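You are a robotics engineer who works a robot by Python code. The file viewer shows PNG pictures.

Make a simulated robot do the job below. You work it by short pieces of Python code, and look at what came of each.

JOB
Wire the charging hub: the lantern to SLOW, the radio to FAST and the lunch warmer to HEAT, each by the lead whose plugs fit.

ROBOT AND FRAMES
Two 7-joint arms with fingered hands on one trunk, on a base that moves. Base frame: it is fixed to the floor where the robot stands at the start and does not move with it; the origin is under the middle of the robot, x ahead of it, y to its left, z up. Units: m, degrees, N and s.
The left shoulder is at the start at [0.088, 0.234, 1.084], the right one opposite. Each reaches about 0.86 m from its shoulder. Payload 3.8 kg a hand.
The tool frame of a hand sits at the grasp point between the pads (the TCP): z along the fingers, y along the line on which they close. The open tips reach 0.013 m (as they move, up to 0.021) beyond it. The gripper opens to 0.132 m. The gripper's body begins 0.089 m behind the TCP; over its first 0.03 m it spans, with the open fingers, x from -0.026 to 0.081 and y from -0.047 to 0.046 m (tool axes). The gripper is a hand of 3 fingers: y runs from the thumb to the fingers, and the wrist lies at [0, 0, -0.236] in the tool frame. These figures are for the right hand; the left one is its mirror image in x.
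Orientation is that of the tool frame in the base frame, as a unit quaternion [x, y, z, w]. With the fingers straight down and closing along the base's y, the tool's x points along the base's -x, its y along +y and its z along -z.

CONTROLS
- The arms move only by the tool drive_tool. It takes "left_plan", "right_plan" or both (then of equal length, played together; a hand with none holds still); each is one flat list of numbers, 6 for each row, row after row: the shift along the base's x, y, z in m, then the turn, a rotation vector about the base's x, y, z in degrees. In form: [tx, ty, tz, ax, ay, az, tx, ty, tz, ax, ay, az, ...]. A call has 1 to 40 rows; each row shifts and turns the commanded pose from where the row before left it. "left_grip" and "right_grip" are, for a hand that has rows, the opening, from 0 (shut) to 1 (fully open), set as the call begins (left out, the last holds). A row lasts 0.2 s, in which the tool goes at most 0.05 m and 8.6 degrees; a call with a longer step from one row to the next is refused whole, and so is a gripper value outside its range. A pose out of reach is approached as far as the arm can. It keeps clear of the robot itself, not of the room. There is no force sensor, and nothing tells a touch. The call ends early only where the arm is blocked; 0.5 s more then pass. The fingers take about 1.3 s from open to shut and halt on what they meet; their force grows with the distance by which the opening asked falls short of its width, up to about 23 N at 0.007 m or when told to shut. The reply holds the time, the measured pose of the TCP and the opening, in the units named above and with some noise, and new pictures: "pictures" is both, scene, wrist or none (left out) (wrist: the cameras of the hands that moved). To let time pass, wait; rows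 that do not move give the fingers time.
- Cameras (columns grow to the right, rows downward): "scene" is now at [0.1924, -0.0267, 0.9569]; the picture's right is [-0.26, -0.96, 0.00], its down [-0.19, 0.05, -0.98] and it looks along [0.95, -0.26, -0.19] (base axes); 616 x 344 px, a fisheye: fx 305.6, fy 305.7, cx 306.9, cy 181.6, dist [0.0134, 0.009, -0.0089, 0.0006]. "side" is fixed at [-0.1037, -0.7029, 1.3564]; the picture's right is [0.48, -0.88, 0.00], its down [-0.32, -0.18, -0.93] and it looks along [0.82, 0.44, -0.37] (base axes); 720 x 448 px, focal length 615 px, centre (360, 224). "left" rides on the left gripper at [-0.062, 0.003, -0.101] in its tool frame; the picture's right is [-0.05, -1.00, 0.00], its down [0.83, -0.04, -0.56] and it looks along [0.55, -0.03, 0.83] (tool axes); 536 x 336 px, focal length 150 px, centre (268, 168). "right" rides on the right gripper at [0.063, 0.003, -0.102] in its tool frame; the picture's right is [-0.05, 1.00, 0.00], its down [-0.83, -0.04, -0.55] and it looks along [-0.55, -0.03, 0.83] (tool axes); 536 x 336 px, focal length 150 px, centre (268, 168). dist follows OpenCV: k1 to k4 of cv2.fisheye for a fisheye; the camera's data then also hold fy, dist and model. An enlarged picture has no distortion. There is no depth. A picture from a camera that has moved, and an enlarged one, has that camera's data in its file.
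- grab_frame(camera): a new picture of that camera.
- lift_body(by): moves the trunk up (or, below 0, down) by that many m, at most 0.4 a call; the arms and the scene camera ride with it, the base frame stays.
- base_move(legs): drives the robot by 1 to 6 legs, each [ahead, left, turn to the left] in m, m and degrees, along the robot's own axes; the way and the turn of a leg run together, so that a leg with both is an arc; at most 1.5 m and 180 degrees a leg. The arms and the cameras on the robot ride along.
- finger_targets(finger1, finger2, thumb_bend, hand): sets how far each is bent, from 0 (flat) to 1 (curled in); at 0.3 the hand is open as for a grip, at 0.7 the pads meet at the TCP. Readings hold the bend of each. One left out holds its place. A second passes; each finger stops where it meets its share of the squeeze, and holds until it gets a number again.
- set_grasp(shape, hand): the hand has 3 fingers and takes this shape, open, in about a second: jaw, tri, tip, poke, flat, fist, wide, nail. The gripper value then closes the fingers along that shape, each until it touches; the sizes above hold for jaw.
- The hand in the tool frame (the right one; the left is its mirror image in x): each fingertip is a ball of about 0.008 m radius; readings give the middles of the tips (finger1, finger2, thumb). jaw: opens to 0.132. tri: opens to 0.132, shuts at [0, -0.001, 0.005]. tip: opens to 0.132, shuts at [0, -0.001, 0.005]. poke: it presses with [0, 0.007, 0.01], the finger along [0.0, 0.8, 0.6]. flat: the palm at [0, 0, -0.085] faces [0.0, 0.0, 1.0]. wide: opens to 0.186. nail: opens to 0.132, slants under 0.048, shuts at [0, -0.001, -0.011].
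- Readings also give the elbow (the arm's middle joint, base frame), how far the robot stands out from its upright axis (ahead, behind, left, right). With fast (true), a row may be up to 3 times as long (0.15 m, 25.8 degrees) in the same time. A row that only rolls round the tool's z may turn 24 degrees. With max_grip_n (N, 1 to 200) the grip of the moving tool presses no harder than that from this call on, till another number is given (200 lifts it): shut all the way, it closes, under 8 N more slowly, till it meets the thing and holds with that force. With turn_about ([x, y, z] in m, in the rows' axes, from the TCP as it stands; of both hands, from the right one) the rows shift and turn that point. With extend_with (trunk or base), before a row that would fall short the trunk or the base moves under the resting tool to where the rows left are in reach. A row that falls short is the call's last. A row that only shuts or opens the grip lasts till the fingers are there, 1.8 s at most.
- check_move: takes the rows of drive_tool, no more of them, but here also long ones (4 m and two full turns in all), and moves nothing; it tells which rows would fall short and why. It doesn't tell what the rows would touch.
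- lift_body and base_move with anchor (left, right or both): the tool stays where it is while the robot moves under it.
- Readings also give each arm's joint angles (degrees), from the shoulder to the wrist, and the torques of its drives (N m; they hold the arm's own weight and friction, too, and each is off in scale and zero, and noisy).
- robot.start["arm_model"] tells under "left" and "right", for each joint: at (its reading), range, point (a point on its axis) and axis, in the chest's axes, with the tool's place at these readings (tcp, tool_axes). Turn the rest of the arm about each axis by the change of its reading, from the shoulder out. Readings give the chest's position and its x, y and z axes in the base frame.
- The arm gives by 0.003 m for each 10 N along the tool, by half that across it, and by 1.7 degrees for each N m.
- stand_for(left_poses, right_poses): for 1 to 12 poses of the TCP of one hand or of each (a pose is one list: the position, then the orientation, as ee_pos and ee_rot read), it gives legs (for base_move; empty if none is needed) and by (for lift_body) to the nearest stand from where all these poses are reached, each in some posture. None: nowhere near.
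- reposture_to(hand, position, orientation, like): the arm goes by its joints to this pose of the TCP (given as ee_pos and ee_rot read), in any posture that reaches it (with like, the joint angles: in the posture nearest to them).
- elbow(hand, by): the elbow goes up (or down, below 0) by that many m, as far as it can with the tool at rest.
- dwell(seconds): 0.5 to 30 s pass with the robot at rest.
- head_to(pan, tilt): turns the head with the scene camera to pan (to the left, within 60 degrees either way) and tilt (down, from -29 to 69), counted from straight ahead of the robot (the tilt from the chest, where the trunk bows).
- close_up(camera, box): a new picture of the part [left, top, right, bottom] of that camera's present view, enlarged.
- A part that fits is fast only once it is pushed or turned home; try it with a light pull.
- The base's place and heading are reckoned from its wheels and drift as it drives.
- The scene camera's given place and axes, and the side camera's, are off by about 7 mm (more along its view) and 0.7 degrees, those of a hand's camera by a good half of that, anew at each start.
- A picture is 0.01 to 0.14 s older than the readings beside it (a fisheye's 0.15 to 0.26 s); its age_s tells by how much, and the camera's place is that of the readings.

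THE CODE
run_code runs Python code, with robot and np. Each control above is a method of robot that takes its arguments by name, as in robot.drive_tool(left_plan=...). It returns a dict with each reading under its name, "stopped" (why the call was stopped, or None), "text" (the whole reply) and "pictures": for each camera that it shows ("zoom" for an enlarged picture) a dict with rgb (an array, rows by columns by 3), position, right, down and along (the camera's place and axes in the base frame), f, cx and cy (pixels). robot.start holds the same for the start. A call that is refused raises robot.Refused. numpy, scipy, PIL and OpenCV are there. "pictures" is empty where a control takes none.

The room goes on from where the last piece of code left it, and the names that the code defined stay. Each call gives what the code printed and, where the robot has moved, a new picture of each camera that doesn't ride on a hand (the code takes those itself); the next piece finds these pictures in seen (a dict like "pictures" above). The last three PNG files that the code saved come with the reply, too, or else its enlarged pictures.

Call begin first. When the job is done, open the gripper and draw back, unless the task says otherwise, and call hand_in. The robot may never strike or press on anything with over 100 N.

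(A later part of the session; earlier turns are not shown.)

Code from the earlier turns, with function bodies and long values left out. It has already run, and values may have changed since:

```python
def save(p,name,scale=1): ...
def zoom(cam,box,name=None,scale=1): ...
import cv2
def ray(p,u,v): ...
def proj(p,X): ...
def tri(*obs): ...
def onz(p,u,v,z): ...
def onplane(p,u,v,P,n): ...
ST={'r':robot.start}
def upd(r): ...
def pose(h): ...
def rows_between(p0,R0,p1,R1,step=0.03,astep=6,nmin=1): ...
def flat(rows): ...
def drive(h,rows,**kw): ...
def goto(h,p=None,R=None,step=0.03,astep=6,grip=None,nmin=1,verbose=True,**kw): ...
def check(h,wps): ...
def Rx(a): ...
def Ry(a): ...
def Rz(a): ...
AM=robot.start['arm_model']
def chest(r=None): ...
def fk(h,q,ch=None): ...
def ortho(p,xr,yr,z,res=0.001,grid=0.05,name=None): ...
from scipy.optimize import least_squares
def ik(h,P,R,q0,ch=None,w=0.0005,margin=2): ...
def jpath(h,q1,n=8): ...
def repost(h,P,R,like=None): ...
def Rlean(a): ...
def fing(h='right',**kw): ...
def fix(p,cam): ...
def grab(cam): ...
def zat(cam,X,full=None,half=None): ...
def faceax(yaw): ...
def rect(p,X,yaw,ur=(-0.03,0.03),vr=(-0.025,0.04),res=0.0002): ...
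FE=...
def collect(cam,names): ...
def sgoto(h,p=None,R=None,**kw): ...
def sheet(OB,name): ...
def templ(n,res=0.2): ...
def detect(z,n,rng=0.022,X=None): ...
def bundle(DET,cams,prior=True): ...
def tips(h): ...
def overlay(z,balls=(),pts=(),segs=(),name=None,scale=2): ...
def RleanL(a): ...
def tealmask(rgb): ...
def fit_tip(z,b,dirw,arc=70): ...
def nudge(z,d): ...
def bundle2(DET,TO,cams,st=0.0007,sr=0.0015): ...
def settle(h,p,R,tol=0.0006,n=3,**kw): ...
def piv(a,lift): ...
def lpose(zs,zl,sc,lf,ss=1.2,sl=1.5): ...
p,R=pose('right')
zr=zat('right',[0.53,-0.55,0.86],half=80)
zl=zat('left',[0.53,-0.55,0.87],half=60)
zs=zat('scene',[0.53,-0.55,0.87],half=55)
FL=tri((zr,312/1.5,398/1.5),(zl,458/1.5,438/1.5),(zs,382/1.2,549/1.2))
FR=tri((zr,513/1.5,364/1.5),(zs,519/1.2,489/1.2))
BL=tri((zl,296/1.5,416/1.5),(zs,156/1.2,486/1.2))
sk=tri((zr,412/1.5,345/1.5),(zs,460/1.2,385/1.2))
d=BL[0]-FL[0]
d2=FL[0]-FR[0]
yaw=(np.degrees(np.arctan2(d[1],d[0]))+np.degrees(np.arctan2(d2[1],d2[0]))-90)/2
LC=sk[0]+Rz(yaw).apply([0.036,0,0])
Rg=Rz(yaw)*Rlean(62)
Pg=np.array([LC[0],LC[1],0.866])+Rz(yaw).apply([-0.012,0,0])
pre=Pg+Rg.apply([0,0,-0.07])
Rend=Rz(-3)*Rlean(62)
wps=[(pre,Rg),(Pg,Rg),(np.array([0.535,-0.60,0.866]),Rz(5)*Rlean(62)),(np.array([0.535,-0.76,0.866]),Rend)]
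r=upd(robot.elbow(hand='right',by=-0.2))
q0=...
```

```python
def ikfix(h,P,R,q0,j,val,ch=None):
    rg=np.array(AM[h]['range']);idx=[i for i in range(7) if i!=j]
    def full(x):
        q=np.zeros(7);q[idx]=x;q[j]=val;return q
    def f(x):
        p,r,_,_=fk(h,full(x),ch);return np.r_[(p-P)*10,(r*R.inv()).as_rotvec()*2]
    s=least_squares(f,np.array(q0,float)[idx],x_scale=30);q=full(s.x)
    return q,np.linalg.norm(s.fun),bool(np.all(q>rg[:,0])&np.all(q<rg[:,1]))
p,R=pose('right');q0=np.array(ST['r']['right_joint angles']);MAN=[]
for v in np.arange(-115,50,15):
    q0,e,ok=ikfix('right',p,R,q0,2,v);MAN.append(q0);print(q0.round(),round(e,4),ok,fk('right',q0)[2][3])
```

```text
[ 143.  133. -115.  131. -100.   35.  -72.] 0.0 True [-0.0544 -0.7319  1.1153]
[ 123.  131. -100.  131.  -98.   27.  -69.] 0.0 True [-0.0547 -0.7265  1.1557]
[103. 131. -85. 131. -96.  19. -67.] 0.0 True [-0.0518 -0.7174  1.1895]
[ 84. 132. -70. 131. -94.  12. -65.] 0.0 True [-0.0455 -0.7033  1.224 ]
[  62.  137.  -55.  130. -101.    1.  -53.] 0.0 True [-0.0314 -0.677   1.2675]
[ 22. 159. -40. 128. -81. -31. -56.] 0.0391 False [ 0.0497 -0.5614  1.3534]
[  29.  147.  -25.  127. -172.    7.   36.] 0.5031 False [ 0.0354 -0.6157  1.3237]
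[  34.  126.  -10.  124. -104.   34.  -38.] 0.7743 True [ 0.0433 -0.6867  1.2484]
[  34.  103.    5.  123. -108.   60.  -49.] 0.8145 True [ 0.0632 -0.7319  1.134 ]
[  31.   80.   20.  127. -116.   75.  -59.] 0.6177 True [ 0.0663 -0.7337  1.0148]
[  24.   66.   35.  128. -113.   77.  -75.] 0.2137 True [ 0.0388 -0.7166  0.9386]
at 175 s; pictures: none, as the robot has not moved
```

```python
Pt=np.array([0.40,-0.55,1.0]);Rt=Rz(15)*Rlean(58)
for v in (0,15,30,45):
    q,e,ok=ikfix('right',Pt,Rt,[25,70,30,130,-113,77,-70],2,v);print(q.round(),round(e,4),ok,fk('right',q)[2][3])
q,e,ok=ikfix('right',Pt,Rt,[25,70,30,130,-113,77,-70],2,30)
jpath('right',q,10)
```

```text
[  36.  111.    0.  136. -119.   59.  -28.] 0.7975 True [ 0.057  -0.7216  1.175 ]
[  34.   83.   15.  137. -122.   80.  -46.] 0.674 True [ 0.075  -0.7335  1.0282]
[  29.   65.   30.  137. -119.   84.  -64.] 0.3474 True [ 0.0593 -0.7119  0.9374]
[   4.   74.   45.  135. -108.   62.  -67.] 0.0 True [-0.0237 -0.7395  0.9927]
tcp [ 0.4202 -0.581   1.0003] z [ 0.8196  0.217  -0.5302] wrist [ 0.2265 -0.6324  1.1257] elbow [-0.0449 -0.7287  1.0448]
tcp [ 0.4198 -0.605   1.0358] z [ 0.8129  0.0579 -0.5795] wrist [ 0.2277 -0.6188  1.1729] elbow [-0.0399 -0.7344  1.1062]
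tcp [ 0.4312 -0.5899  1.0627] z [ 0.803  -0.0304 -0.5951] wrist [ 0.2415 -0.5828  1.2034] elbow [-0.0129 -0.7321  1.1535]
tcp [ 0.447  -0.548   1.0721] z [ 0.7983 -0.0454 -0.6005] wrist [ 0.2584 -0.5374  1.2141] elbow [ 0.0288 -0.7257  1.1788]
tcp [ 0.4583 -0.495   1.0657] z [ 0.7939 -0.0001 -0.6081] wrist [ 0.2707 -0.4951  1.2096] elbow [ 0.0748 -0.7189  1.1783]
tcp [ 0.4607 -0.4468  1.0523] z [ 0.7842  0.0812 -0.6152] wrist [ 0.2754 -0.466   1.1978] elbow [ 0.1143 -0.714   1.1529]
tcp [ 0.4567 -0.4177  1.0397] z [ 0.773  0.167 -0.612] wrist [ 0.274  -0.4572  1.1845] elbow [ 0.1379 -0.7121  1.1074]
tcp [ 0.4506 -0.419   1.0296] z [ 0.7719  0.2228 -0.5954] wrist [ 0.2682 -0.4717  1.1704] elbow [ 0.1384 -0.7127  1.0497]
tcp [ 0.4417 -0.4572  1.0168] z [ 0.7875  0.2166 -0.577 ] wrist [ 0.2556 -0.5085  1.1532] elbow [ 0.1122 -0.7136  0.9896]
tcp [ 0.4199 -0.5314  0.9954] z [ 0.8063  0.1263 -0.5778] wrist [ 0.2293 -0.5614  1.1321] elbow [ 0.0593 -0.7119  0.9374]
at 175 s; pictures: none, as the robot has not moved
```

```python
def fkfast(h,q,ch):
    m=AM[h];c,C=ch;Rm=np.eye(3);t=np.zeros(3);pts=[];axs=[]
    for i in range(7):
        a=AXN[h][i];p=PTN[h][i];pts.append(Rm@p+t);axs.append(Rm@a)
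        th=np.radians(q[i]-m['at'][i]);K=SKW[h][i];Ri=np.eye(3)+np.sin(th)*K+(1-np.cos(th))*K@K
        t=t+Rm@(p-Ri@p);Rm=Rm@Ri
    return c+C@(Rm@np.array(m['tcp'])+t),C@Rm@np.array(m['tool_axes']).T,c+np.array(pts)@C.T,np.array(axs)@C.T
AXN={h:[np.array(a)/np.linalg.norm(a) for a in AM[h]['axis']] for h in AM};PTN={h:np.array(AM[h]['point']) for h in AM}
SKW={h:[np.array([[0,-a[2],a[1]],[a[2],0,-a[0]],[-a[1],a[0],0]]) for a in AXN[h]] for h in AM}
def ik2(h,P,R,q0,ch=None,it=60,margin=3):
    ch=ch or chest();rg=np.array(AM[h]['range']);q=np.clip(np.array(q0,float),rg[:,0]+margin,rg[:,1]-margin);Rt=R.as_matrix()
    for k in range(it):
        p,Rm,pts,axs=fkfast(h,q,ch)
        e=np.r_[P-p,0.25*cv2.Rodrigues(Rt@Rm.T)[0].ravel()]
        if np.linalg.norm(e)<1e-4: break
        J=np.vstack([np.cross(axs,p-pts).T,0.25*axs.T]);W=np.ones(7)
        for _ in range(2):
            Jw=J*W;dq=W*(Jw.T@np.linalg.solve(Jw@Jw.T+4e-4*np.eye(6),e));dq=np.degrees(dq);dq*=min(1,20/(abs(dq).max()+1e-9))
            W=np.where(((q+dq<rg[:,0]+margin)&(q<=rg[:,0]+margin+1e-6))|((q+dq>rg[:,1]-margin)&(q>=rg[:,1]-margin-1e-6)),0,W)
        q=np.clip(q+dq,rg[:,0]+margin,rg[:,1]-margin)
    return q,np.linalg.norm(e),pts
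def sols(h,P,R,ch=None,n=80,show=True):
    rg=np.array(AM[h]['range']);rs=np.random.RandomState(0);out=[]
    for i in range(n):
        q,e,pts=ik2(h,np.array(P,float),R,rs.uniform(rg[:,0],rg[:,1]),ch)
        if e<5e-4 and all(abs(q-o[0]).max()>22 for o in out): out.append((q,pts[3]))
    out.sort(key=lambda o:o[1][2])
    if show:
        for q,el in out: print('  ',q.round(),'elbow',el.round(2))
    return out
print('grasp');_=sols('right',Pg,Rg)
print('park');_=sols('right',wps[3][0],Rend)
print('FAST');_=sols('right',[0.715,-0.479,0.862],Rlean(55))
print('warm');_=sols('right',[0.605,-0.6,0.862],Rlean(55))
```

```text
grasp
   [ 46.  18.  43. 112.  47. -89.  54.] elbow [ 0.13 -0.51  0.79]
   [  55.    9.   55.  112. -143.   99. -137.] elbow [ 0.17 -0.45  0.8 ]
   [ 31.  40.  25. 111.  60. -66.  71.] elbow [ 0.06 -0.62  0.82]
   [  70.    1.   71.  112.   23. -109.   27.] elbow [ 0.22 -0.39  0.84]
   [  29.   45.   22.  111. -117.   61. -105.] elbow [ 0.05 -0.65  0.84]
   [ 23.  63.  11. 110.  69. -42.  85.] elbow [ 0.03 -0.71  0.92]
   [  20.   82.   -2.  110. -109.   24.  -82.] elbow [ 0.04 -0.74  1.01]
   [110.   3. 115. 112. 161. 110. 160.] elbow [ 0.31 -0.34  1.02]
   [ 112.    4.  118.  112.  -21. -110.  -22.] elbow [ 0.32 -0.34  1.03]
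   [ 22.  90.  -9. 110.  68. -16. 107.] elbow [ 0.05 -0.74  1.05]
   [  27.   95.  -19.  110. -121.   10.  -60.] elbow [ 0.06 -0.74  1.08]
   [ 34.  99. -29. 111.  40.  -6. 141.] elbow [ 0.06 -0.74  1.1 ]
   [  39.  101.  -36.  111. -154.    5.  -23.] elbow [ 0.07 -0.74  1.11]
   [ 44. 102. -41. 111.  14.  -5. 169.] elbow [ 0.07 -0.73  1.11]
   [  52.  103.  -51.  112.   -7.   -5. -169.] elbow [ 0.07 -0.73  1.12]
   [ 59. 104. -58. 112. 161.   5.  23.] elbow [ 0.08 -0.73  1.12]
   [  75.  104.  -76.  112.  -37.   -6. -138.] elbow [ 0.08 -0.73  1.13]
   [ 81. 104. -83. 113. 138.   7.  47.] elbow [ 0.08 -0.73  1.14]
   [130.  19. 138. 111. -42. -96. -45.] elbow [ 0.32 -0.39  1.15]
   [-63. 118.  58. 105. 115.  10.  75.] elbow [ 0.09 -0.71  1.15]
   [ 125.  103. -132.  112.  -63.  -11. -111.] elbow [ 0.1  -0.72  1.16]
   [ 127.  102. -134.  112.  116.   12.   70.] elbow [ 0.1  -0.72  1.16]
   [ -50.  119.   43.  105.  -68.  -12. -100.] elbow [ 0.1  -0.71  1.16]
   [-43. 120.  36. 106. 111.  14.  83.] elbow [ 0.1  -0.7   1.17]
   [135.  25. 144. 111. 133.  90. 129.] elbow [ 0.32 -0.41  1.18]
   [-26. 131.  10. 107. -72. -25. -86.] elbow [ 0.13 -0.67  1.21]
park
   [ 49.  30.  53.  92.  37. -76.  56.] elbow [ 0.15 -0.57  0.82]
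   [  59.   24.   64.   92. -152.   83. -135.] elbow [ 0.19 -0.53  0.83]
   [  28.   55.   27.   91. -124.   50.  -97.] elbow [ 0.05 -0.68  0.88]
   [ 25.  59.  23.  90.  59. -46.  87.] elbow [ 0.04 -0.7   0.9 ]
   [ 85.  18.  92.  92.   3. -91.  16.] elbow [ 0.28 -0.46  0.92]
   [ 17.  84.   3.  90.  65. -22. 110.] elbow [ 0.03 -0.74  1.02]
   [107.  24. 117.  92. -19. -87. -10.] elbow [ 0.32 -0.46  1.03]
   [108.  25. 118.  92. 160.  87. 169.] elbow [ 0.32 -0.46  1.04]
   [  22.   98.  -19.   90. -137.    8.  -33.] elbow [ 0.05 -0.74  1.09]
   [ 28. 101. -28.  91.  24.  -6. 169.] elbow [ 0.06 -0.74  1.11]
   [  29.  101.  -29.   91. -158.    6.   -8.] elbow [ 0.06 -0.74  1.11]
   [  36.  103.  -38.   91.    4.   -6. -169.] elbow [ 0.06 -0.74  1.12]
   [ 50. 105. -54.  92. 161.   6.  36.] elbow [ 0.07 -0.73  1.13]
   [  54.  105.  -58.   92.  -23.   -6. -140.] elbow [ 0.07 -0.73  1.13]
   [  96.  106. -105.   92.  133.    9.   66.] elbow [ 0.08 -0.73  1.14]
   [ 112.  105. -122.   92.  -53.  -10. -107.] elbow [ 0.08 -0.72  1.15]
   [-60. 118.  48.  84. 120.  11.  85.] elbow [ 0.09 -0.71  1.15]
   [ 117.  105. -127.   92.  125.   10.   75.] elbow [ 0.09 -0.72  1.15]
   [-53. 119.  39.  85. -61. -12. -91.] elbow [ 0.09 -0.71  1.16]
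   [130.  44. 144.  91. 136.  69. 141.] elbow [ 0.3  -0.52  1.17]
   [-33. 141.  -7.  86. 117.  34. 118.] elbow [ 0.17 -0.64  1.21]
   [-33. 141.  -7.  86. -63. -35. -61.] elbow [ 0.17 -0.64  1.21]
FAST
   [ 75.  10.  31.  75.  -0. -66.  75.] elbow [ 0.26 -0.41  0.87]
   [ 70.  25.   9.  74.  13. -65.  94.] elbow [ 0.25 -0.49  0.88]
   [  69.   32.   -1.   74. -161.   62.  -78.] elbow [ 0.25 -0.52  0.89]
   [ 72.  44. -20.  75.  29. -57. 117.] elbow [ 0.25 -0.57  0.93]
   [  92.   -5.   68.   76.  161.   62. -132.] elbow [ 0.28 -0.32  0.93]
   [  78.   54.  -39.   75. -144.   50.  -50.] elbow [ 0.25 -0.6   0.97]
   [ 81.  57. -46.  75.  38. -48. 134.] elbow [ 0.25 -0.61  0.99]
   [106.  -8.  92.  76. -28. -56.  33.] elbow [ 0.29 -0.29  0.99]
   [122.  -3. 122.  75. -37. -46.  13.] elbow [ 0.3  -0.29  1.08]
   [107.  65. -94.  76.  44. -32. 162.] elbow [ 0.27 -0.61  1.1 ]
   [ 117.   63. -112.   76. -137.   26.   -6.] elbow [ 0.28 -0.59  1.13]
   [132.   7. 144.  75. -42. -36.  -5.] elbow [ 0.31 -0.32  1.14]
   [ 126.   59. -129.   75.   38.  -21. -169.] elbow [ 0.29 -0.56  1.16]
warm
   [ 56.  23.  32.  97.  21. -79.  75.] elbow [ 0.18 -0.52  0.82]
   [  49.   40.   15.   96. -148.   70.  -86.] elbow [ 0.15 -0.6   0.85]
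   [ 72.   5.  57.  97.   3. -84.  49.] elbow [ 0.24 -0.41  0.85]
   [ 46.  55.   2.  96.  39. -60. 108.] elbow [ 0.14 -0.66  0.9 ]
   [  47.   65.   -9.   96. -137.   53.  -62.] elbow [ 0.13 -0.69  0.94]
   [ 103.   -2.   98.   98.  161.   79. -167.] elbow [ 0.3  -0.32  0.98]
   [ 51.  75. -22.  96.  45. -45. 128.] elbow [ 0.13 -0.71  0.99]
   [107.  -1. 103.  98. -22. -78.  10.] elbow [ 0.3  -0.32  1.  ]
   [ 68.  87. -51.  97.  44. -34. 145.] elbow [ 0.14 -0.71  1.06]
   [125.   8. 127.  97. 148.  68. 169.] elbow [ 0.32 -0.34  1.1 ]
   [104.  90. -99.  98.  34. -25. 169.] elbow [ 0.16 -0.7   1.13]
   [131.  13. 136.  97. -36. -62. -19.] elbow [ 0.32 -0.36  1.14]
   [ 125.   87. -128.   97.   20.  -20. -169.] elbow [ 0.18 -0.68  1.17]
   [ 126.   87. -129.   97. -161.   20.   12.] elbow [ 0.18 -0.68  1.17]
   [ -50.  136.   46.   88.   21.  -16. -164.] elbow [ 0.17 -0.66  1.17]
   [ -49.  137.   43.   88. -161.   15.   20.] elbow [ 0.18 -0.65  1.17]
   [ -38.  144.   25.   89.   -8.  -15. -122.] elbow [ 0.19 -0.62  1.2 ]
at 175 s; pictures: none, as the robot has not moved
```

```python
r=upd(robot.base_move(legs=[[-0.12,0,0]]))
p,R=pose('right');print(p)
Pt=p+[0.03,0.0,-0.03];Rt=Rz(18)*Rlean(60)
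q,e,pts=ik2('right',Pt,Rt,[20,62,25,125,-113,62,-80]);print(q,e,pts[3])
jpath('right',q,8)
r=repost('right',Pt,Rt,q)
print(r['text'])
```

```text
[ 0.2994 -0.5792  1.    ]
[  17.3363   64.7947   34.4702  122.8856 -108.0114   63.0147  -84.4731] 8.403606644947965e-05 [-0.109  -0.7186  0.9324]
tcp [ 0.3002 -0.5804  0.9984] z [ 0.8194  0.2175 -0.5303] wrist [ 0.1066 -0.6319  1.1238] elbow [-0.1646 -0.7289  1.0431]
tcp [ 0.3087 -0.6091  1.0451] z [ 0.8189  0.0449 -0.5721] wrist [ 0.1152 -0.6198  1.1804] elbow [-0.1549 -0.7342  1.122 ]
tcp [ 0.3355 -0.5706  1.0689] z [ 0.8086  0.014  -0.5882] wrist [ 0.1444 -0.574   1.2081] elbow [-0.1091 -0.7282  1.1706]
tcp [ 0.3594 -0.4997  1.0599] z [ 0.7861  0.1    -0.6099] wrist [ 0.1737 -0.5234  1.2042] elbow [-0.0496 -0.7202  1.1746]
tcp [ 0.3674 -0.4363  1.0367] z [ 0.7464  0.2434 -0.6194] wrist [ 0.191  -0.4939  1.1832] elbow [-0.003  -0.7163  1.1347]
tcp [ 0.366  -0.4159  1.0174] z [ 0.7206  0.3684 -0.5874] wrist [ 0.1957 -0.503   1.1563] elbow [ 0.0086 -0.7179  1.0653]
tcp [ 0.3604 -0.4626  0.9989] z [ 0.7506  0.3964 -0.5286] wrist [ 0.1831 -0.5563  1.1239] elbow [-0.0271 -0.7212  0.9893]
tcp [ 0.3293 -0.5792  0.97  ] z [ 0.8237  0.2674 -0.5   ] wrist [ 0.1347 -0.6425  1.0882] elbow [-0.109  -0.7186  0.9324]
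right at [0.3306, -0.5786, 0.9698] [156.8, 132.4, -125.2, 125.1, -96.5, 34.5, -80.4] elbow [-0.1517, -0.7344, 1.0692]
time: 183.1
left_ee_pos: [0.3465, -0.1597, 0.9801]
left_ee_rot: [0.423, 0.731, -0.268, 0.464]
left_opening: 0.1052
left_shape: jaw
left_bend: [0.38, 0.38, 0.38]
left_fingertips: [[-0.0118, 0.0613, 0.0046], [0.0121, 0.0612, 0.0049], [0.0001, -0.0628, 0.0035]]
left_joint angles: [123.2, 80.0, -91.2, 122.7, -108.8, 14.7, -59.1]
left_joint torques: [12.81, 1.5, 5.04, -1.71, -0.05, -0.73, -0.09]
left_elbow: [0.1021, 0.2836, 1.1387]
right_ee_pos: [0.3306, -0.5786, 0.9698]
right_ee_rot: [0.856, 0.137, 0.493, -0.078]
right_opening: 0.1311
right_shape: jaw
right_bend: [0.3, 0.3, 0.3]
right_fingertips: [[0.0119, 0.0743, 0.0049], [-0.0119, 0.0739, 0.0041], [-0.0004, -0.0753, 0.0039]]
right_joint angles: [156.8, 132.4, -125.2, 125.1, -96.5, 34.5, -80.4]
right_joint torques: [3.87, -5.65, 6.0, 0.36, -0.13, -0.85, 0.02]
right_elbow: [-0.1517, -0.7344, 1.0692]
trunk travel left (down, up): [-0.352, 0.129]
robot x, y, heading: [-0.2025, -0.181, -0.1]
stands out: [0.617, 0.28, 0.539, 0.616]
chest position: [-0.1556, -0.182, 1.0521]
chest axes: [[0.8756, -0.0005, -0.483], [0.0005, 1.0, 0.0], [0.483, -0.0003, 0.8756]]
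head pan, tilt: [-15.0, 0.0]
at 183 s; pictures: scene, side
```

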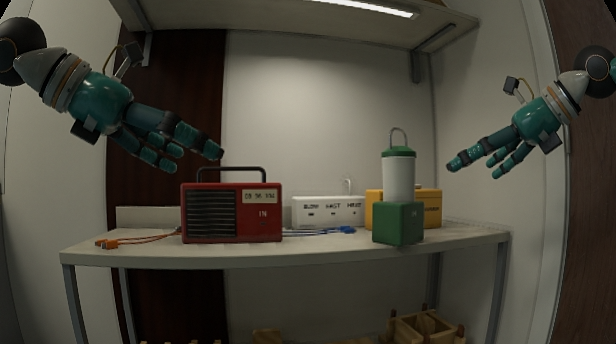

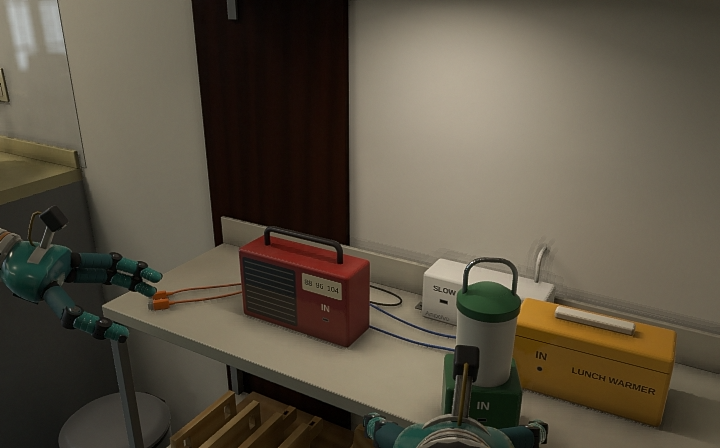

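```python
r=sgoto('left',[0.33,-0.02,1.0],Rz(-30)*RleanL(55))
r=sgoto('right',[0.36,-0.42,0.99],Rz(10)*Rlean(58))
r=sgoto('right',[0.46,-0.38,0.98],Rz(10)*Rlean(58));print(r['right_joint angles'],r['right_elbow'])
r=upd(robot.elbow(hand='right',by=-0.25));print(r['right_joint angles'],r['right_elbow'],r['right_ee_pos'])
```

```text
left at [ 0.3313 -0.0168  0.9994] err mm [ 1.3  3.2 -0.6] ang [-0.  -0.  -0.1] open 0.1052
right at [ 0.3598 -0.4189  0.9912] err mm [-0.2  1.1  1.2] ang [ 0.  -0.3 -0. ] open 0.1311
right at [ 0.4594 -0.382   0.9807] err mm [-0.6 -2.   0.7] ang [0.1 0.  0. ] open 0.1311
[138.4, 78.9, -114.3, 116.4, -139.7, 43.2, -1.8] [0.0857, -0.6354, 1.207]
[72.0, 58.4, -22.3, 115.3, -142.1, 77.4, -46.5] [0.105, -0.6313, 0.966] [0.4591, -0.3811, 0.9804]
at 191 s; pictures: scene, side
```

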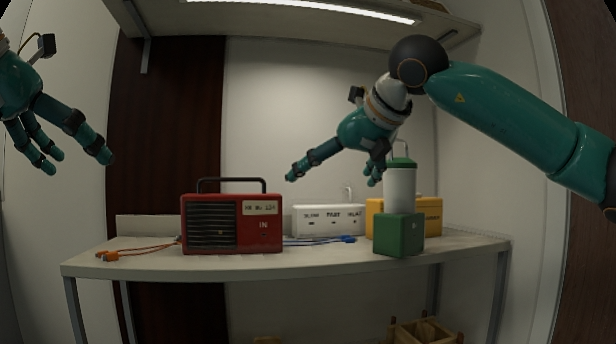

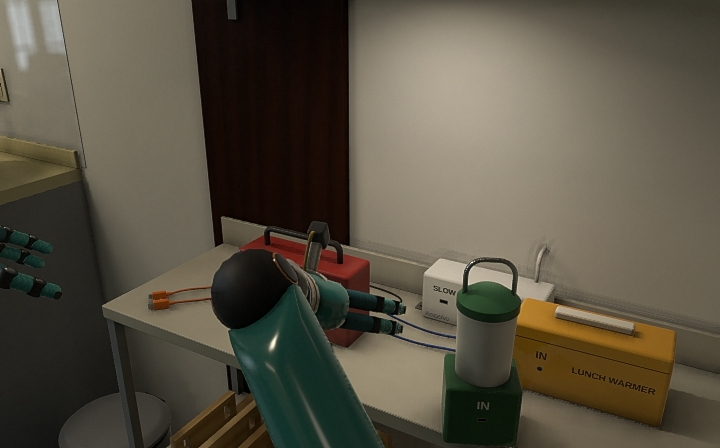

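```python
r=sgoto('right',[0.39,-0.45,0.97],Rz(15)*Rlean(60))
r=sgoto('right',[0.40,-0.595,0.925],Rg);print(r['right_joint angles'],r['right_elbow'])
FE['lant']=[sk[0].copy(),yaw]
def locate(n,cams,show=True,rng=0.022,z=0.8623):
    obs=[]
    for c in cams:
        zz=zat(c,FE[n][0])
        if zz is None: continue
        uv,s,o=detect(zz,n,rng)
        if show: print('  ',n,c,round(s,2),np.round(np.array(o)*1000,1),onz(zz,uv[0],uv[1],z))
        if s>0.7: obs.append((zz,uv[0],uv[1]))
    if len(obs)>=2:
        X,e=tri(*obs)
        if show: print(n,'->',X,(e*1000).round(2),'shift',((X-FE[n][0])*1000).round(1))
        return X
    if len(obs)==1: return onz(*obs[0],z)
Xl=locate('lant',['right','scene','left']);Xs=locate('SLOW',['right','scene']);Xr=locate('radio',['right','scene','left'])
print(check('right',wps))
```

```text
right at [ 0.3907 -0.451   0.9692] err mm [ 0.7 -1.  -0.8] ang [ 0.2  0.1 -0.2] open 0.1311
right at [ 0.3993 -0.5927  0.9246] err mm [-0.7  2.3 -0.4] ang [-0.2 -0.3 -0.1] open 0.1311
[21.3, 77.2, 14.2, 104.9, -94.5, 38.9, -98.9] [-0.0801, -0.7332, 0.9864]
   lant right 0.88 [ 0.7 -1.9] [ 0.4873 -0.564   0.8623]
   lant scene 0.8 [ 1.3 -0.4] [ 0.4884 -0.5637  0.8623]
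   lant left 0.14 [-13.  10.] [ 0.4913 -0.5741  0.8623]
lant -> [ 0.4878 -0.5636  0.8621] [0.38 0.38] shift [-0.6 -0.8 -0.4]
   SLOW right 0.07 [8.2 2.2] [ 0.7422 -0.425   0.8623]
   SLOW scene 0.98 [-0.2 -0.2] [ 0.7358 -0.4187  0.8623]
   radio right 0.93 [-0.3 -1.8] [ 0.5953 -0.2825  0.8623]
   radio scene 0.88 [-0.2 -0.2] [ 0.5968 -0.2788  0.8623]
   radio left 0.88 [ 1.3 -0.6] [ 0.5972 -0.2796  0.8623]
radio -> [ 0.5975 -0.2795  0.8617] [0.85 0.77 0.5 ] shift [-0.6 -0.4 -0.5]
every row is in reach
right fingertips at the last pose, as now bent (base frame): [[0.542, -0.836, 0.874], [0.531, -0.835, 0.853], [0.543, -0.687, 0.864]]
at 193 s; pictures: scene, side, 430_zoom.png, 432_zoom.png, 434_zoom.png
```

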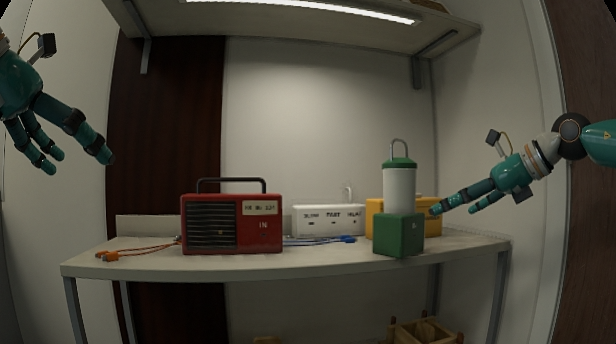

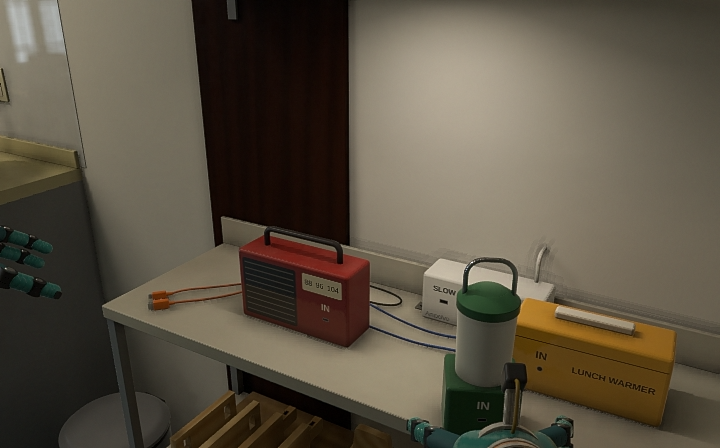

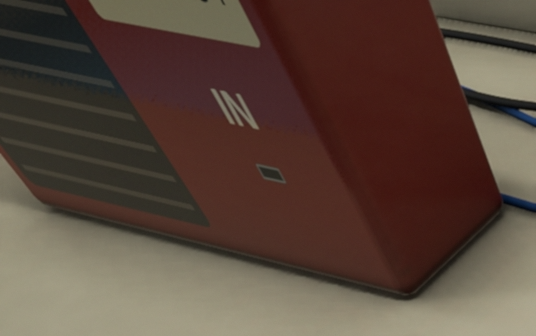

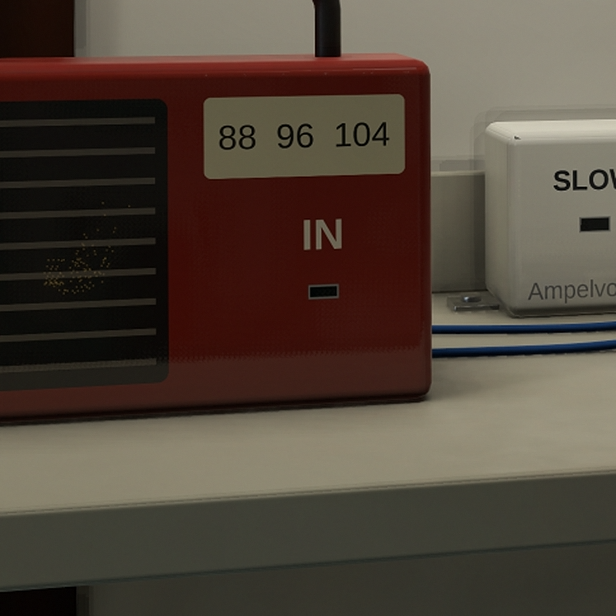

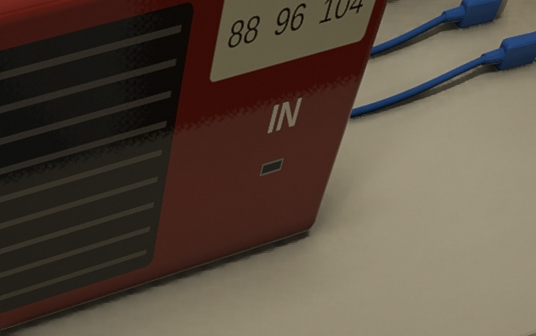

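```python
r=sgoto('right',pre,Rg,step=0.015)
r=sgoto('right',Pg,Rg,step=0.01);settle('right',Pg,Rg,tol=0.001,n=2)
print(r['right_joint angles'],r['right_joint torques'])
r=drive('right',[[0]*6],right_grip=0.76);print(r['right_opening'])
r=drive('right',[[0]*6],right_grip=0.55);r=upd(robot.dwell(seconds=0.6));print(r['right_opening'],r['right_fingertips'],r['right_ee_pos'],r['right_joint torques'])
pr=grab('right');overlay(pr,tips('right'),name='a.png',scale=1.5)
zl=zat('left',[0.52,-0.55,0.89],half=50);save(zl,'b.png',1.5)
zs=zat('scene',[0.51,-0.56,0.89],half=55);save(zs,'c.png',1.2)
```

```text
right at [ 0.4549 -0.5795  0.8992] err mm [ 1.3749 -1.9929  0.337 ] ang [-0.2  0.3 -0. ] open 0.1311
right at [ 0.5095 -0.5528  0.867 ] err mm [-0.9976  0.7456  1.    ] ang [-0.1  0.3 -0.1] open 0.1311
right settled [ 0.5119 -0.5535  0.867 ] err mm [1.4 0.  1. ] ang [-0.1  0.1 -0.1]
[50.9, 65.0, -11.1, 84.7, -103.0, 38.9, -103.6] [11.96, 11.55, 5.87, 2.99, 0.06, -0.81, 0.12]
0.0965
0.0841 [[0.0116, 0.0498, 0.006], [-0.0116, 0.0499, 0.0054], [0.0, -0.0517, 0.004]] [0.5116, -0.5531, 0.8673] [12.1, 11.83, 6.04, 2.88, 0.09, -0.8, 0.06]
at 201 s; pictures: scene, side, a.png, b.png, c.png
```

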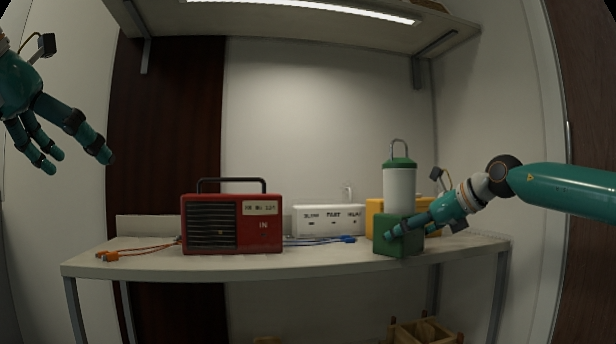

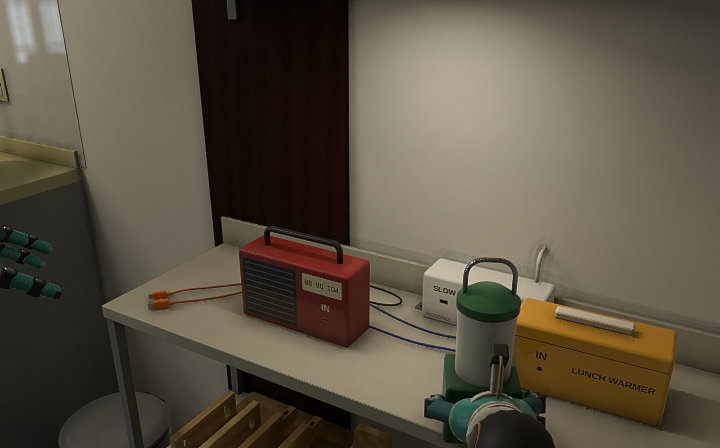

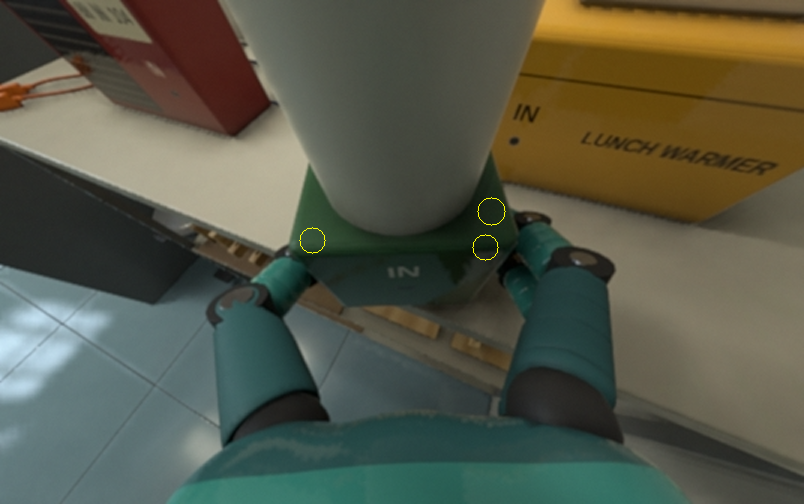

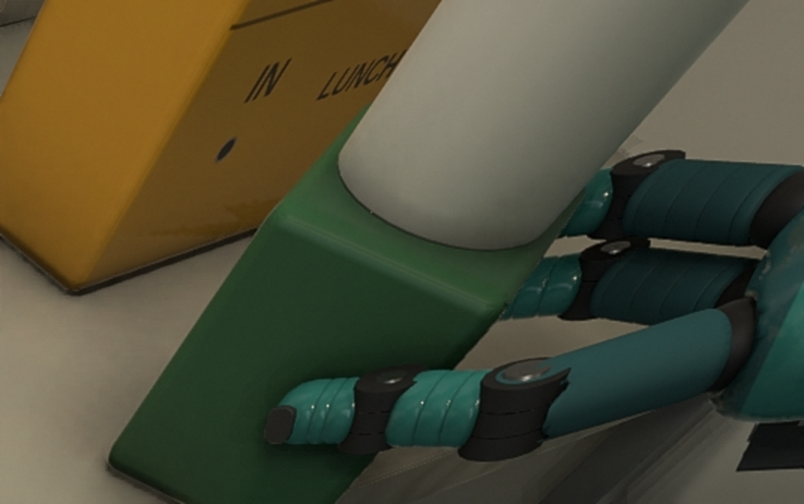

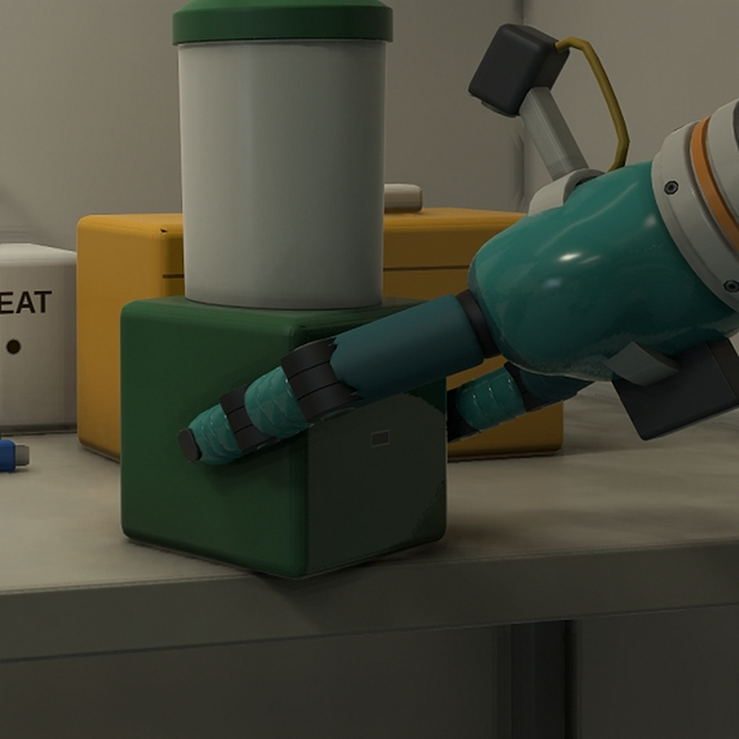

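```python
r=sgoto('right',Pg+[0,0,0.008],Rg,step=0.004);print(r['right_opening'],r['right_joint torques'])
r=sgoto('right',[0.533,-0.575,0.874],Rz(8)*Rlean(62),step=0.01,astep=4);print(r['right_opening'],r['right_joint torques'])
zs=zat('scene',[0.53,-0.58,0.89],half=55);save(zs,'c.png',1.2)
zl=zat('left',[0.52,-0.57,0.89],half=50);save(zl,'b.png',1.5)
```

```text
right at [ 0.5111 -0.5537  0.8685] err mm [ 0.6024 -0.1544 -5.5   ] ang [-0.   0.2 -0. ] open 0.0841
0.0841 [18.05, 14.3, 10.93, 5.5, 0.56, -2.76, 0.08]
right at [ 0.5338 -0.5743  0.8774] err mm [0.8 0.7 3.4] ang [-0.3 -0.   0.4] open 0.0834
0.0834 [19.7, 14.59, 10.78, 6.08, -0.43, -3.17, 0.02]
at 203 s; pictures: scene, side, c.png, b.png
```

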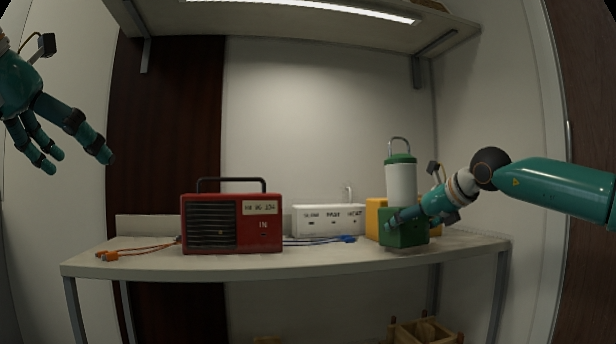

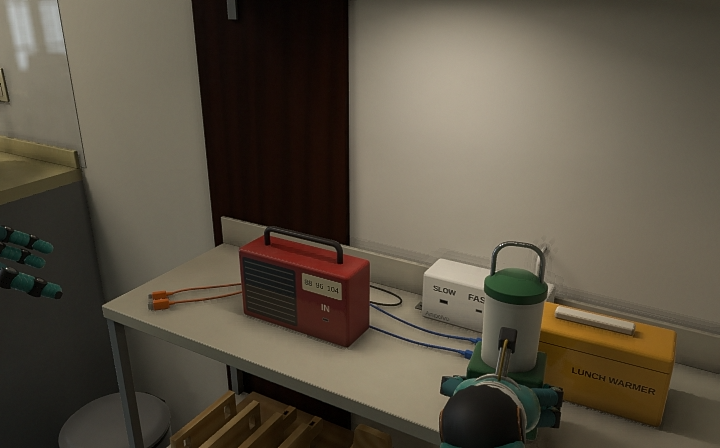

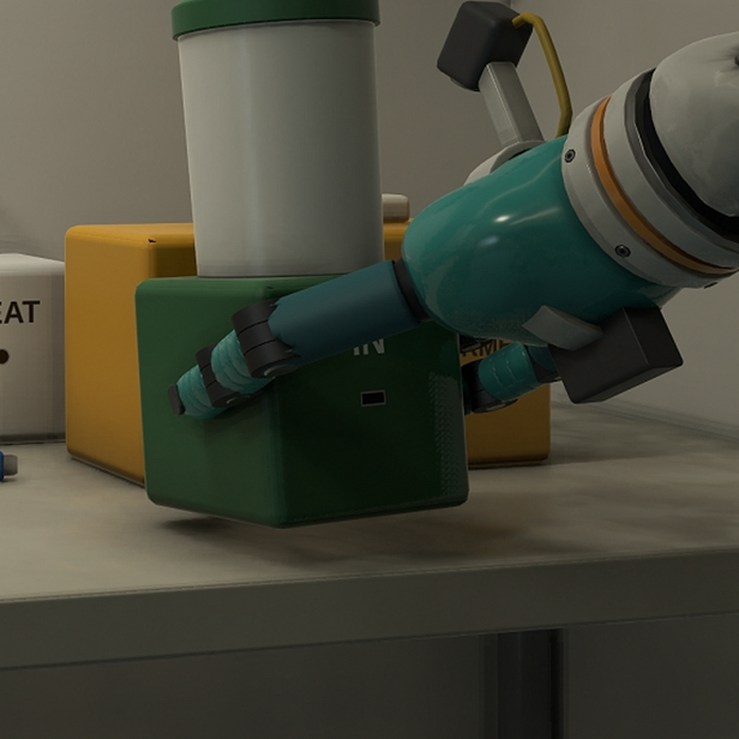

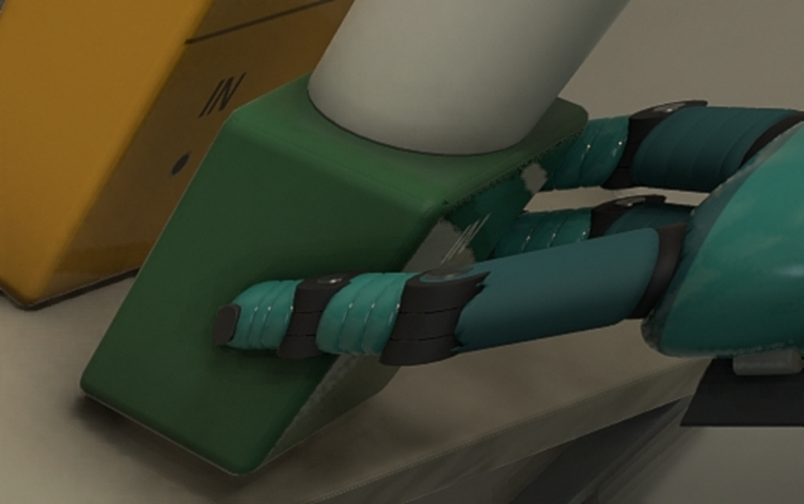

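```python
r=sgoto('right',[0.533,-0.66,0.876],Rz(2)*Rlean(63),step=0.015,astep=4);print(r['right_opening'],r['right_joint torques'],r['right_elbow'])
if abs(r['right_joint torques'][5]+3.0)<0.7:
    r=sgoto('right',[0.533,-0.765,0.876],Rz(-4)*Rlean(64),step=0.015,astep=4);print(r['right_opening'],r['right_joint torques'],r['right_elbow'],r['right_joint angles'])
zs=zat('scene',[0.53,-0.76,0.89],half=55);save(zs,'c.png',1.2)
zl=zat('left',[0.52,-0.76,0.89],half=50);save(zl,'b.png',1.5)
pr=grab('right');overlay(pr,tips('right'),name='a.png',scale=1.5)
```

```text
right at [ 0.5329 -0.6613  0.8774] err mm [-0.1 -1.3  1.4] ang [ 0.1 -0.1 -0.3] open 0.0834
0.0834 [19.5, 16.13, 10.62, 5.86, -0.39, -3.07, 0.11] [0.0277, -0.6849, 0.9474]
right at [ 0.5327 -0.7625  0.8739] err mm [-0.3  2.5 -2.1] ang [0.2 0.2 0.1] open 0.0834
0.0834 [18.8, 19.15, 9.59, 6.38, 0.12, -3.24, 0.12] [0.0279, -0.6879, 0.9595] [52.8, 67.6, -6.9, 63.7, -112.3, 32.8, -95.2]
at 207 s; pictures: scene, side, c.png, b.png, a.png
```

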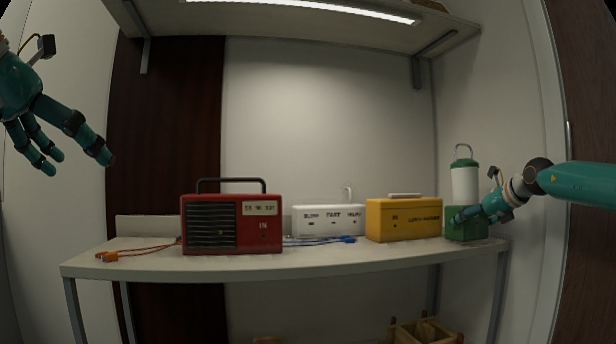

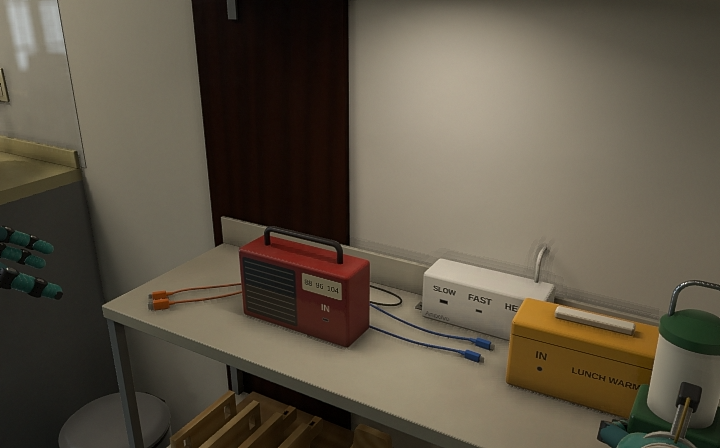

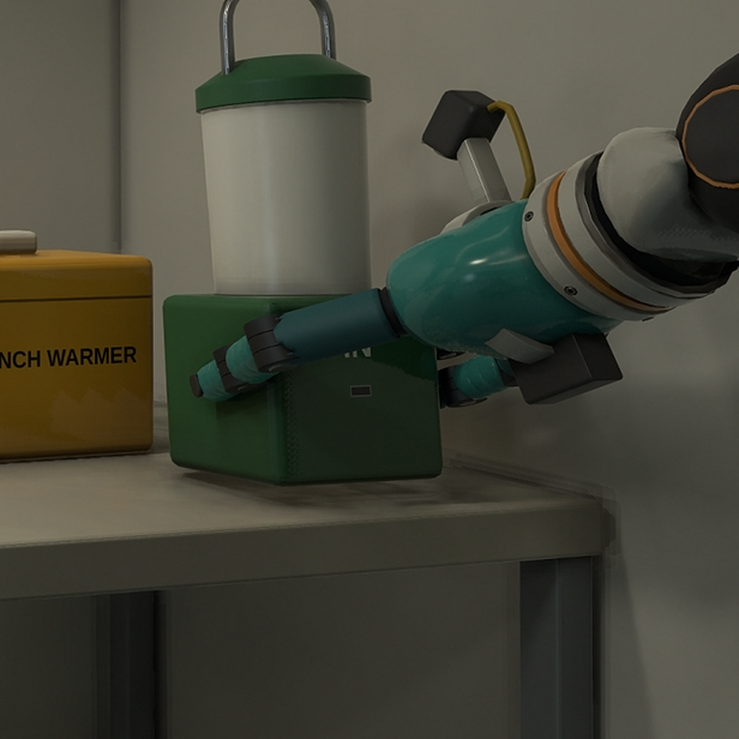

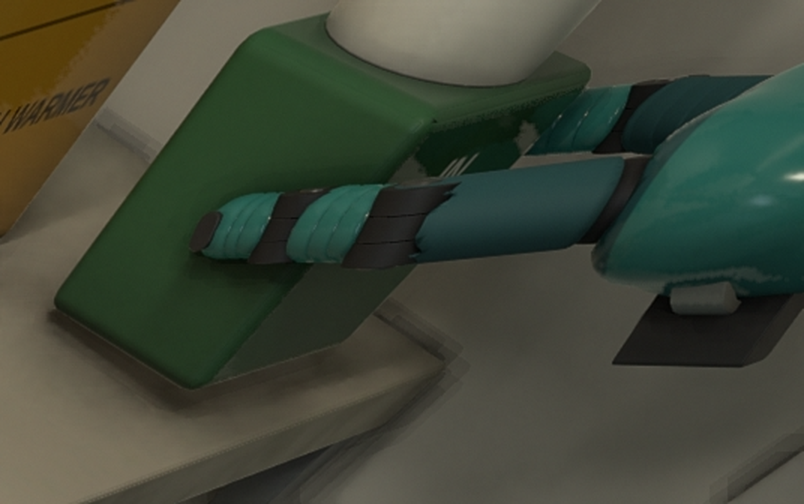

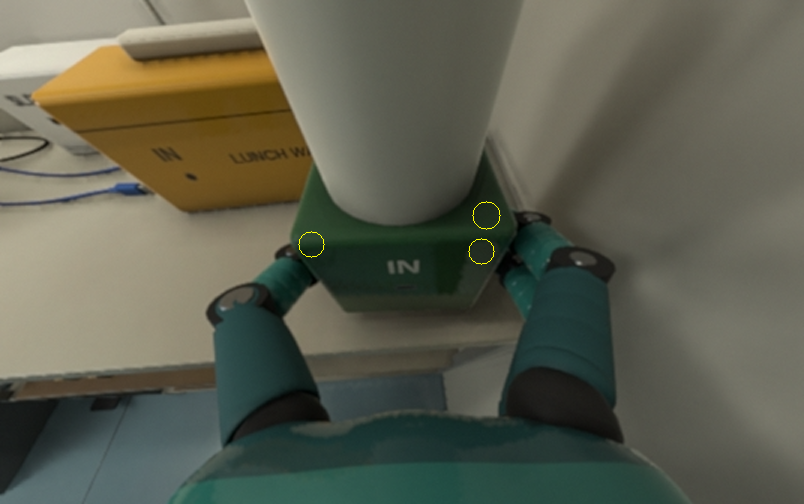

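```python
for i in range(8):
    r=drive('right',[[0,0,-0.002,0,0,0]]);print(r['right_ee_pos'],r['right_joint torques'][5])
    if r['right_joint torques'][5]>-1.3: break
r=drive('right',[[0]*6]*2,right_grip=0.68);r=drive('right',[[0]*6]*2,right_grip=0.80);print(r['right_opening'],r['right_ee_pos'])
PARK=pose('right');p,R=PARK
r=sgoto('right',p+R.apply([0,0,-0.07]),R,step=0.012)
r=sgoto('right',[0.44,-0.62,0.96],Rlean(58))
zs=zat('scene',[0.53,-0.76,0.89],half=55);save(zs,'c.png',1.2)
FE['lant']=[np.array([0.507,-0.76,0.8623]),-4]
FE['lant'][0]=locate('lant',['right','scene'])
```

```text
[0.5315, -0.7639, 0.874] -3.29
[0.5327, -0.7637, 0.8711] -3.28
[0.5325, -0.7626, 0.8703] -3.23
[0.5321, -0.7631, 0.8693] -2.94
[0.5313, -0.7636, 0.8675] -2.51
[0.5308, -0.7634, 0.8663] -2.22
[0.5307, -0.7634, 0.866] -1.11
0.1055 [0.5317, -0.7642, 0.8619]
right at [ 0.4694 -0.7592  0.8918] err mm [ 0.5655  0.8304 -0.6047] ang [ 0.1 -0.   0.1] open 0.1055
right at [ 0.4408 -0.6209  0.9614] err mm [ 0.8 -0.9  1.4] ang [-0.2  0.1 -0.5] open 0.1055
   lant right 0.28 [-7.2 -7.6] [ 0.5031 -0.7483  0.8623]
   lant scene 0.81 [ 5.3 -0.5] [ 0.5042 -0.7627  0.8623]
at 217 s; pictures: scene, side, c.png
```

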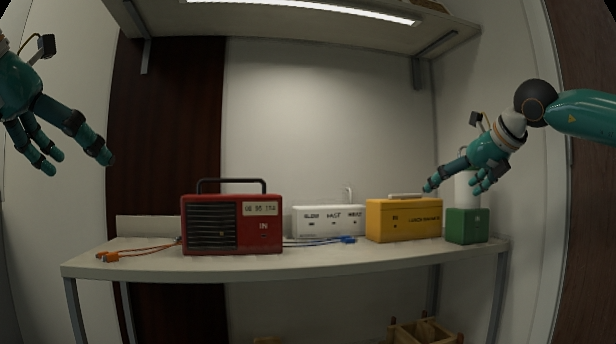

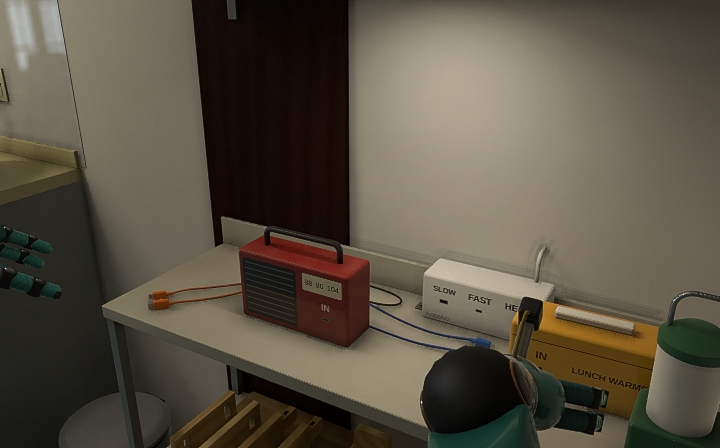

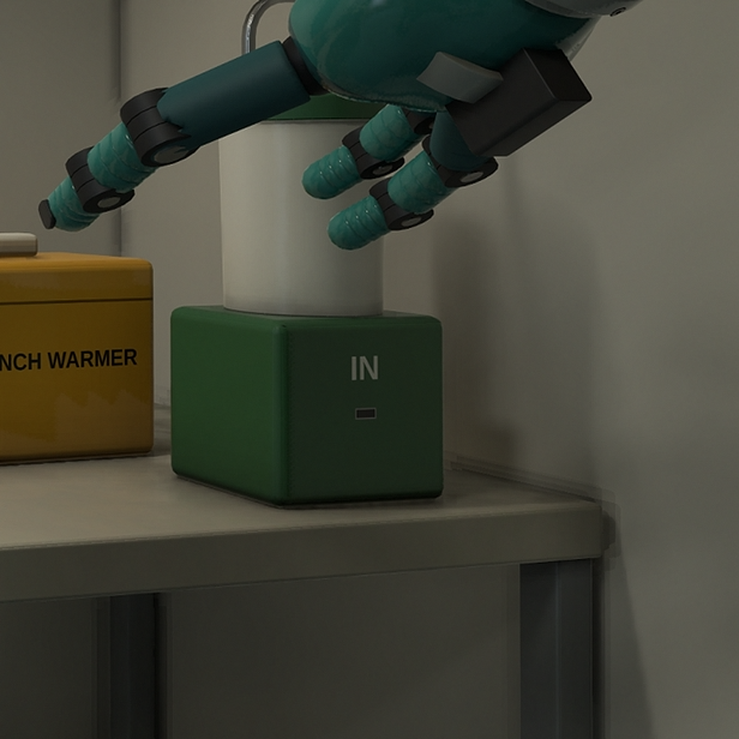

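```python
r=sgoto('right',[0.44,-0.48,0.96],Rlean(56),grip=0.25)
r=upd(robot.base_move(legs=[[0.15,0,0]]))
r=sgoto('right',[0.66,-0.479,0.885],Rlean(55));print(r['right_joint angles'],r['right_elbow'])
def rel(n='FAST',cam='right'):
    zz=zat(cam,FE[n][0]);uv,s,o=detect(zz,n,0.012)
    # direction to the socket from the camera, expressed as offset in the face plane for a camera at the origin
    o_,d=ray(zz,*uv);return zz,uv,s,o
p00=pose('right')[0]
for d in [(0,0,0),(0,0.0005,0),(0,0.0005,0),(0,0.0005,0),(0,0.0005,0),(0,-0.001,0),(0,-0.001,0),(0,0,0.0005),(0,0,0.0005),(0,0,0.0005),(0,0,-0.0005),(0,0,-0.0005),(0,0,-0.0005),(0.001,0,0),(0.001,0,0),(0.001,0,0),(0,0,0),(0,0,0)]:
    r=drive('right',[list(d)+[0,0,0]]);zz,uv,s,o=rel()
    print(d,((pose('right')[0]-p00)*1000).round(1),'px',((uv-[zz['cx'],zz['cy']])/zz['f']*150).round(2),'face off',np.round(np.array(o)*1000,2),round(s,2))
save(zz,'a.png',1.5)
z=zat('right',[0.68,-0.49,0.828],half=45);save(z,'b.png',2)
```

```text
right at [ 0.4387 -0.479   0.9584] err mm [-1.3  1.  -1.6] ang [ 0.2 -0.2  0.3] open 0.038
right at [ 0.6614 -0.4792  0.8834] err mm [ 1.4 -0.2 -1.6] ang [0.  0.2 0.2] open 0.0333
[64.2, 59.3, -24.1, 99.6, -147.2, 64.2, -47.4] [0.2281, -0.6433, 0.9404]
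(0, 0, 0) [ 0.  -0.1  0. ] px [ -1.66 -57.18] face off [-1.7   1.66] 0.98
(0, 0.0005, 0) [ 0.  -0.1  0. ] px [ -1.7  -57.26] face off [-1.65  1.65] 0.98
(0, 0.0005, 0) [-0.8  1.4  0.1] px [ -0.69 -57.61] face off [-0.86  1.16] 0.98
(0, 0.0005, 0) [-0.8  1.3  0. ] px [ -0.69 -57.86] face off [-0.86  1.48] 0.98
(0, 0.0005, 0) [-1.4  1.4  0.6] px [ -0.26 -57.84] face off [-2.44  1.28] 0.98
(0, -0.001, 0) [-1.1  2.2  0.4] px [ -0.16 -57.82] face off [0.03 1.68] 0.98
(0, -0.001, 0) [-2.4  0.8  1.6] px [ -1.45 -57.36] face off [-0.77  1.61] 0.98
(0, 0, 0.0005) [-0.7  1.7  2.8] px [ -1.13 -57.59] face off [-0.95  0.1 ] 0.98
(0, 0, 0.0005) [-0.7  1.7  3. ] px [ -1.06 -57.05] face off [-0.89 -0.55] 0.98
(0, 0, 0.0005) [-1.5  1.5  2.8] px [ -1.17 -56.86] face off [-0.74  2.87] 0.98
(0, 0, -0.0005) [-1.4 -0.4  3.2] px [ -1.18 -56.8 ] face off [-0.57 -0.06] 0.98
(0, 0, -0.0005) [-1.4 -0.4  3.1] px [ -1.17 -56.9 ] face off [-0.67 -0.08] 0.98
(0, 0, -0.0005) [-1.5 -0.3  3.1] px [ -1.11 -56.98] face off [-0.61 -0.07] 0.98
(0.001, 0, 0) [-0.1 -0.9  1.5] px [ -0.58 -56.76] face off [-1.78  0.7 ] 0.98
(0.001, 0, 0) [-0.1 -0.6  1.5] px [ -0.2  -56.57] face off [-1.74  0.49] 0.98
(0.001, 0, 0) [1.  2.1 2.1] px [ -0.86 -56.36] face off [-0.8   0.59] 0.98
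(0, 0, 0) [0.9 2.3 2.1] px [ -0.6  -56.09] face off [-0.77  0.12] 0.98
(0, 0, 0) [0.9 2.4 2.1] px [ -0.5  -56.06] face off [-0.77  0.2 ] 0.98
at 230 s; pictures: scene, side, a.png, b.png
```

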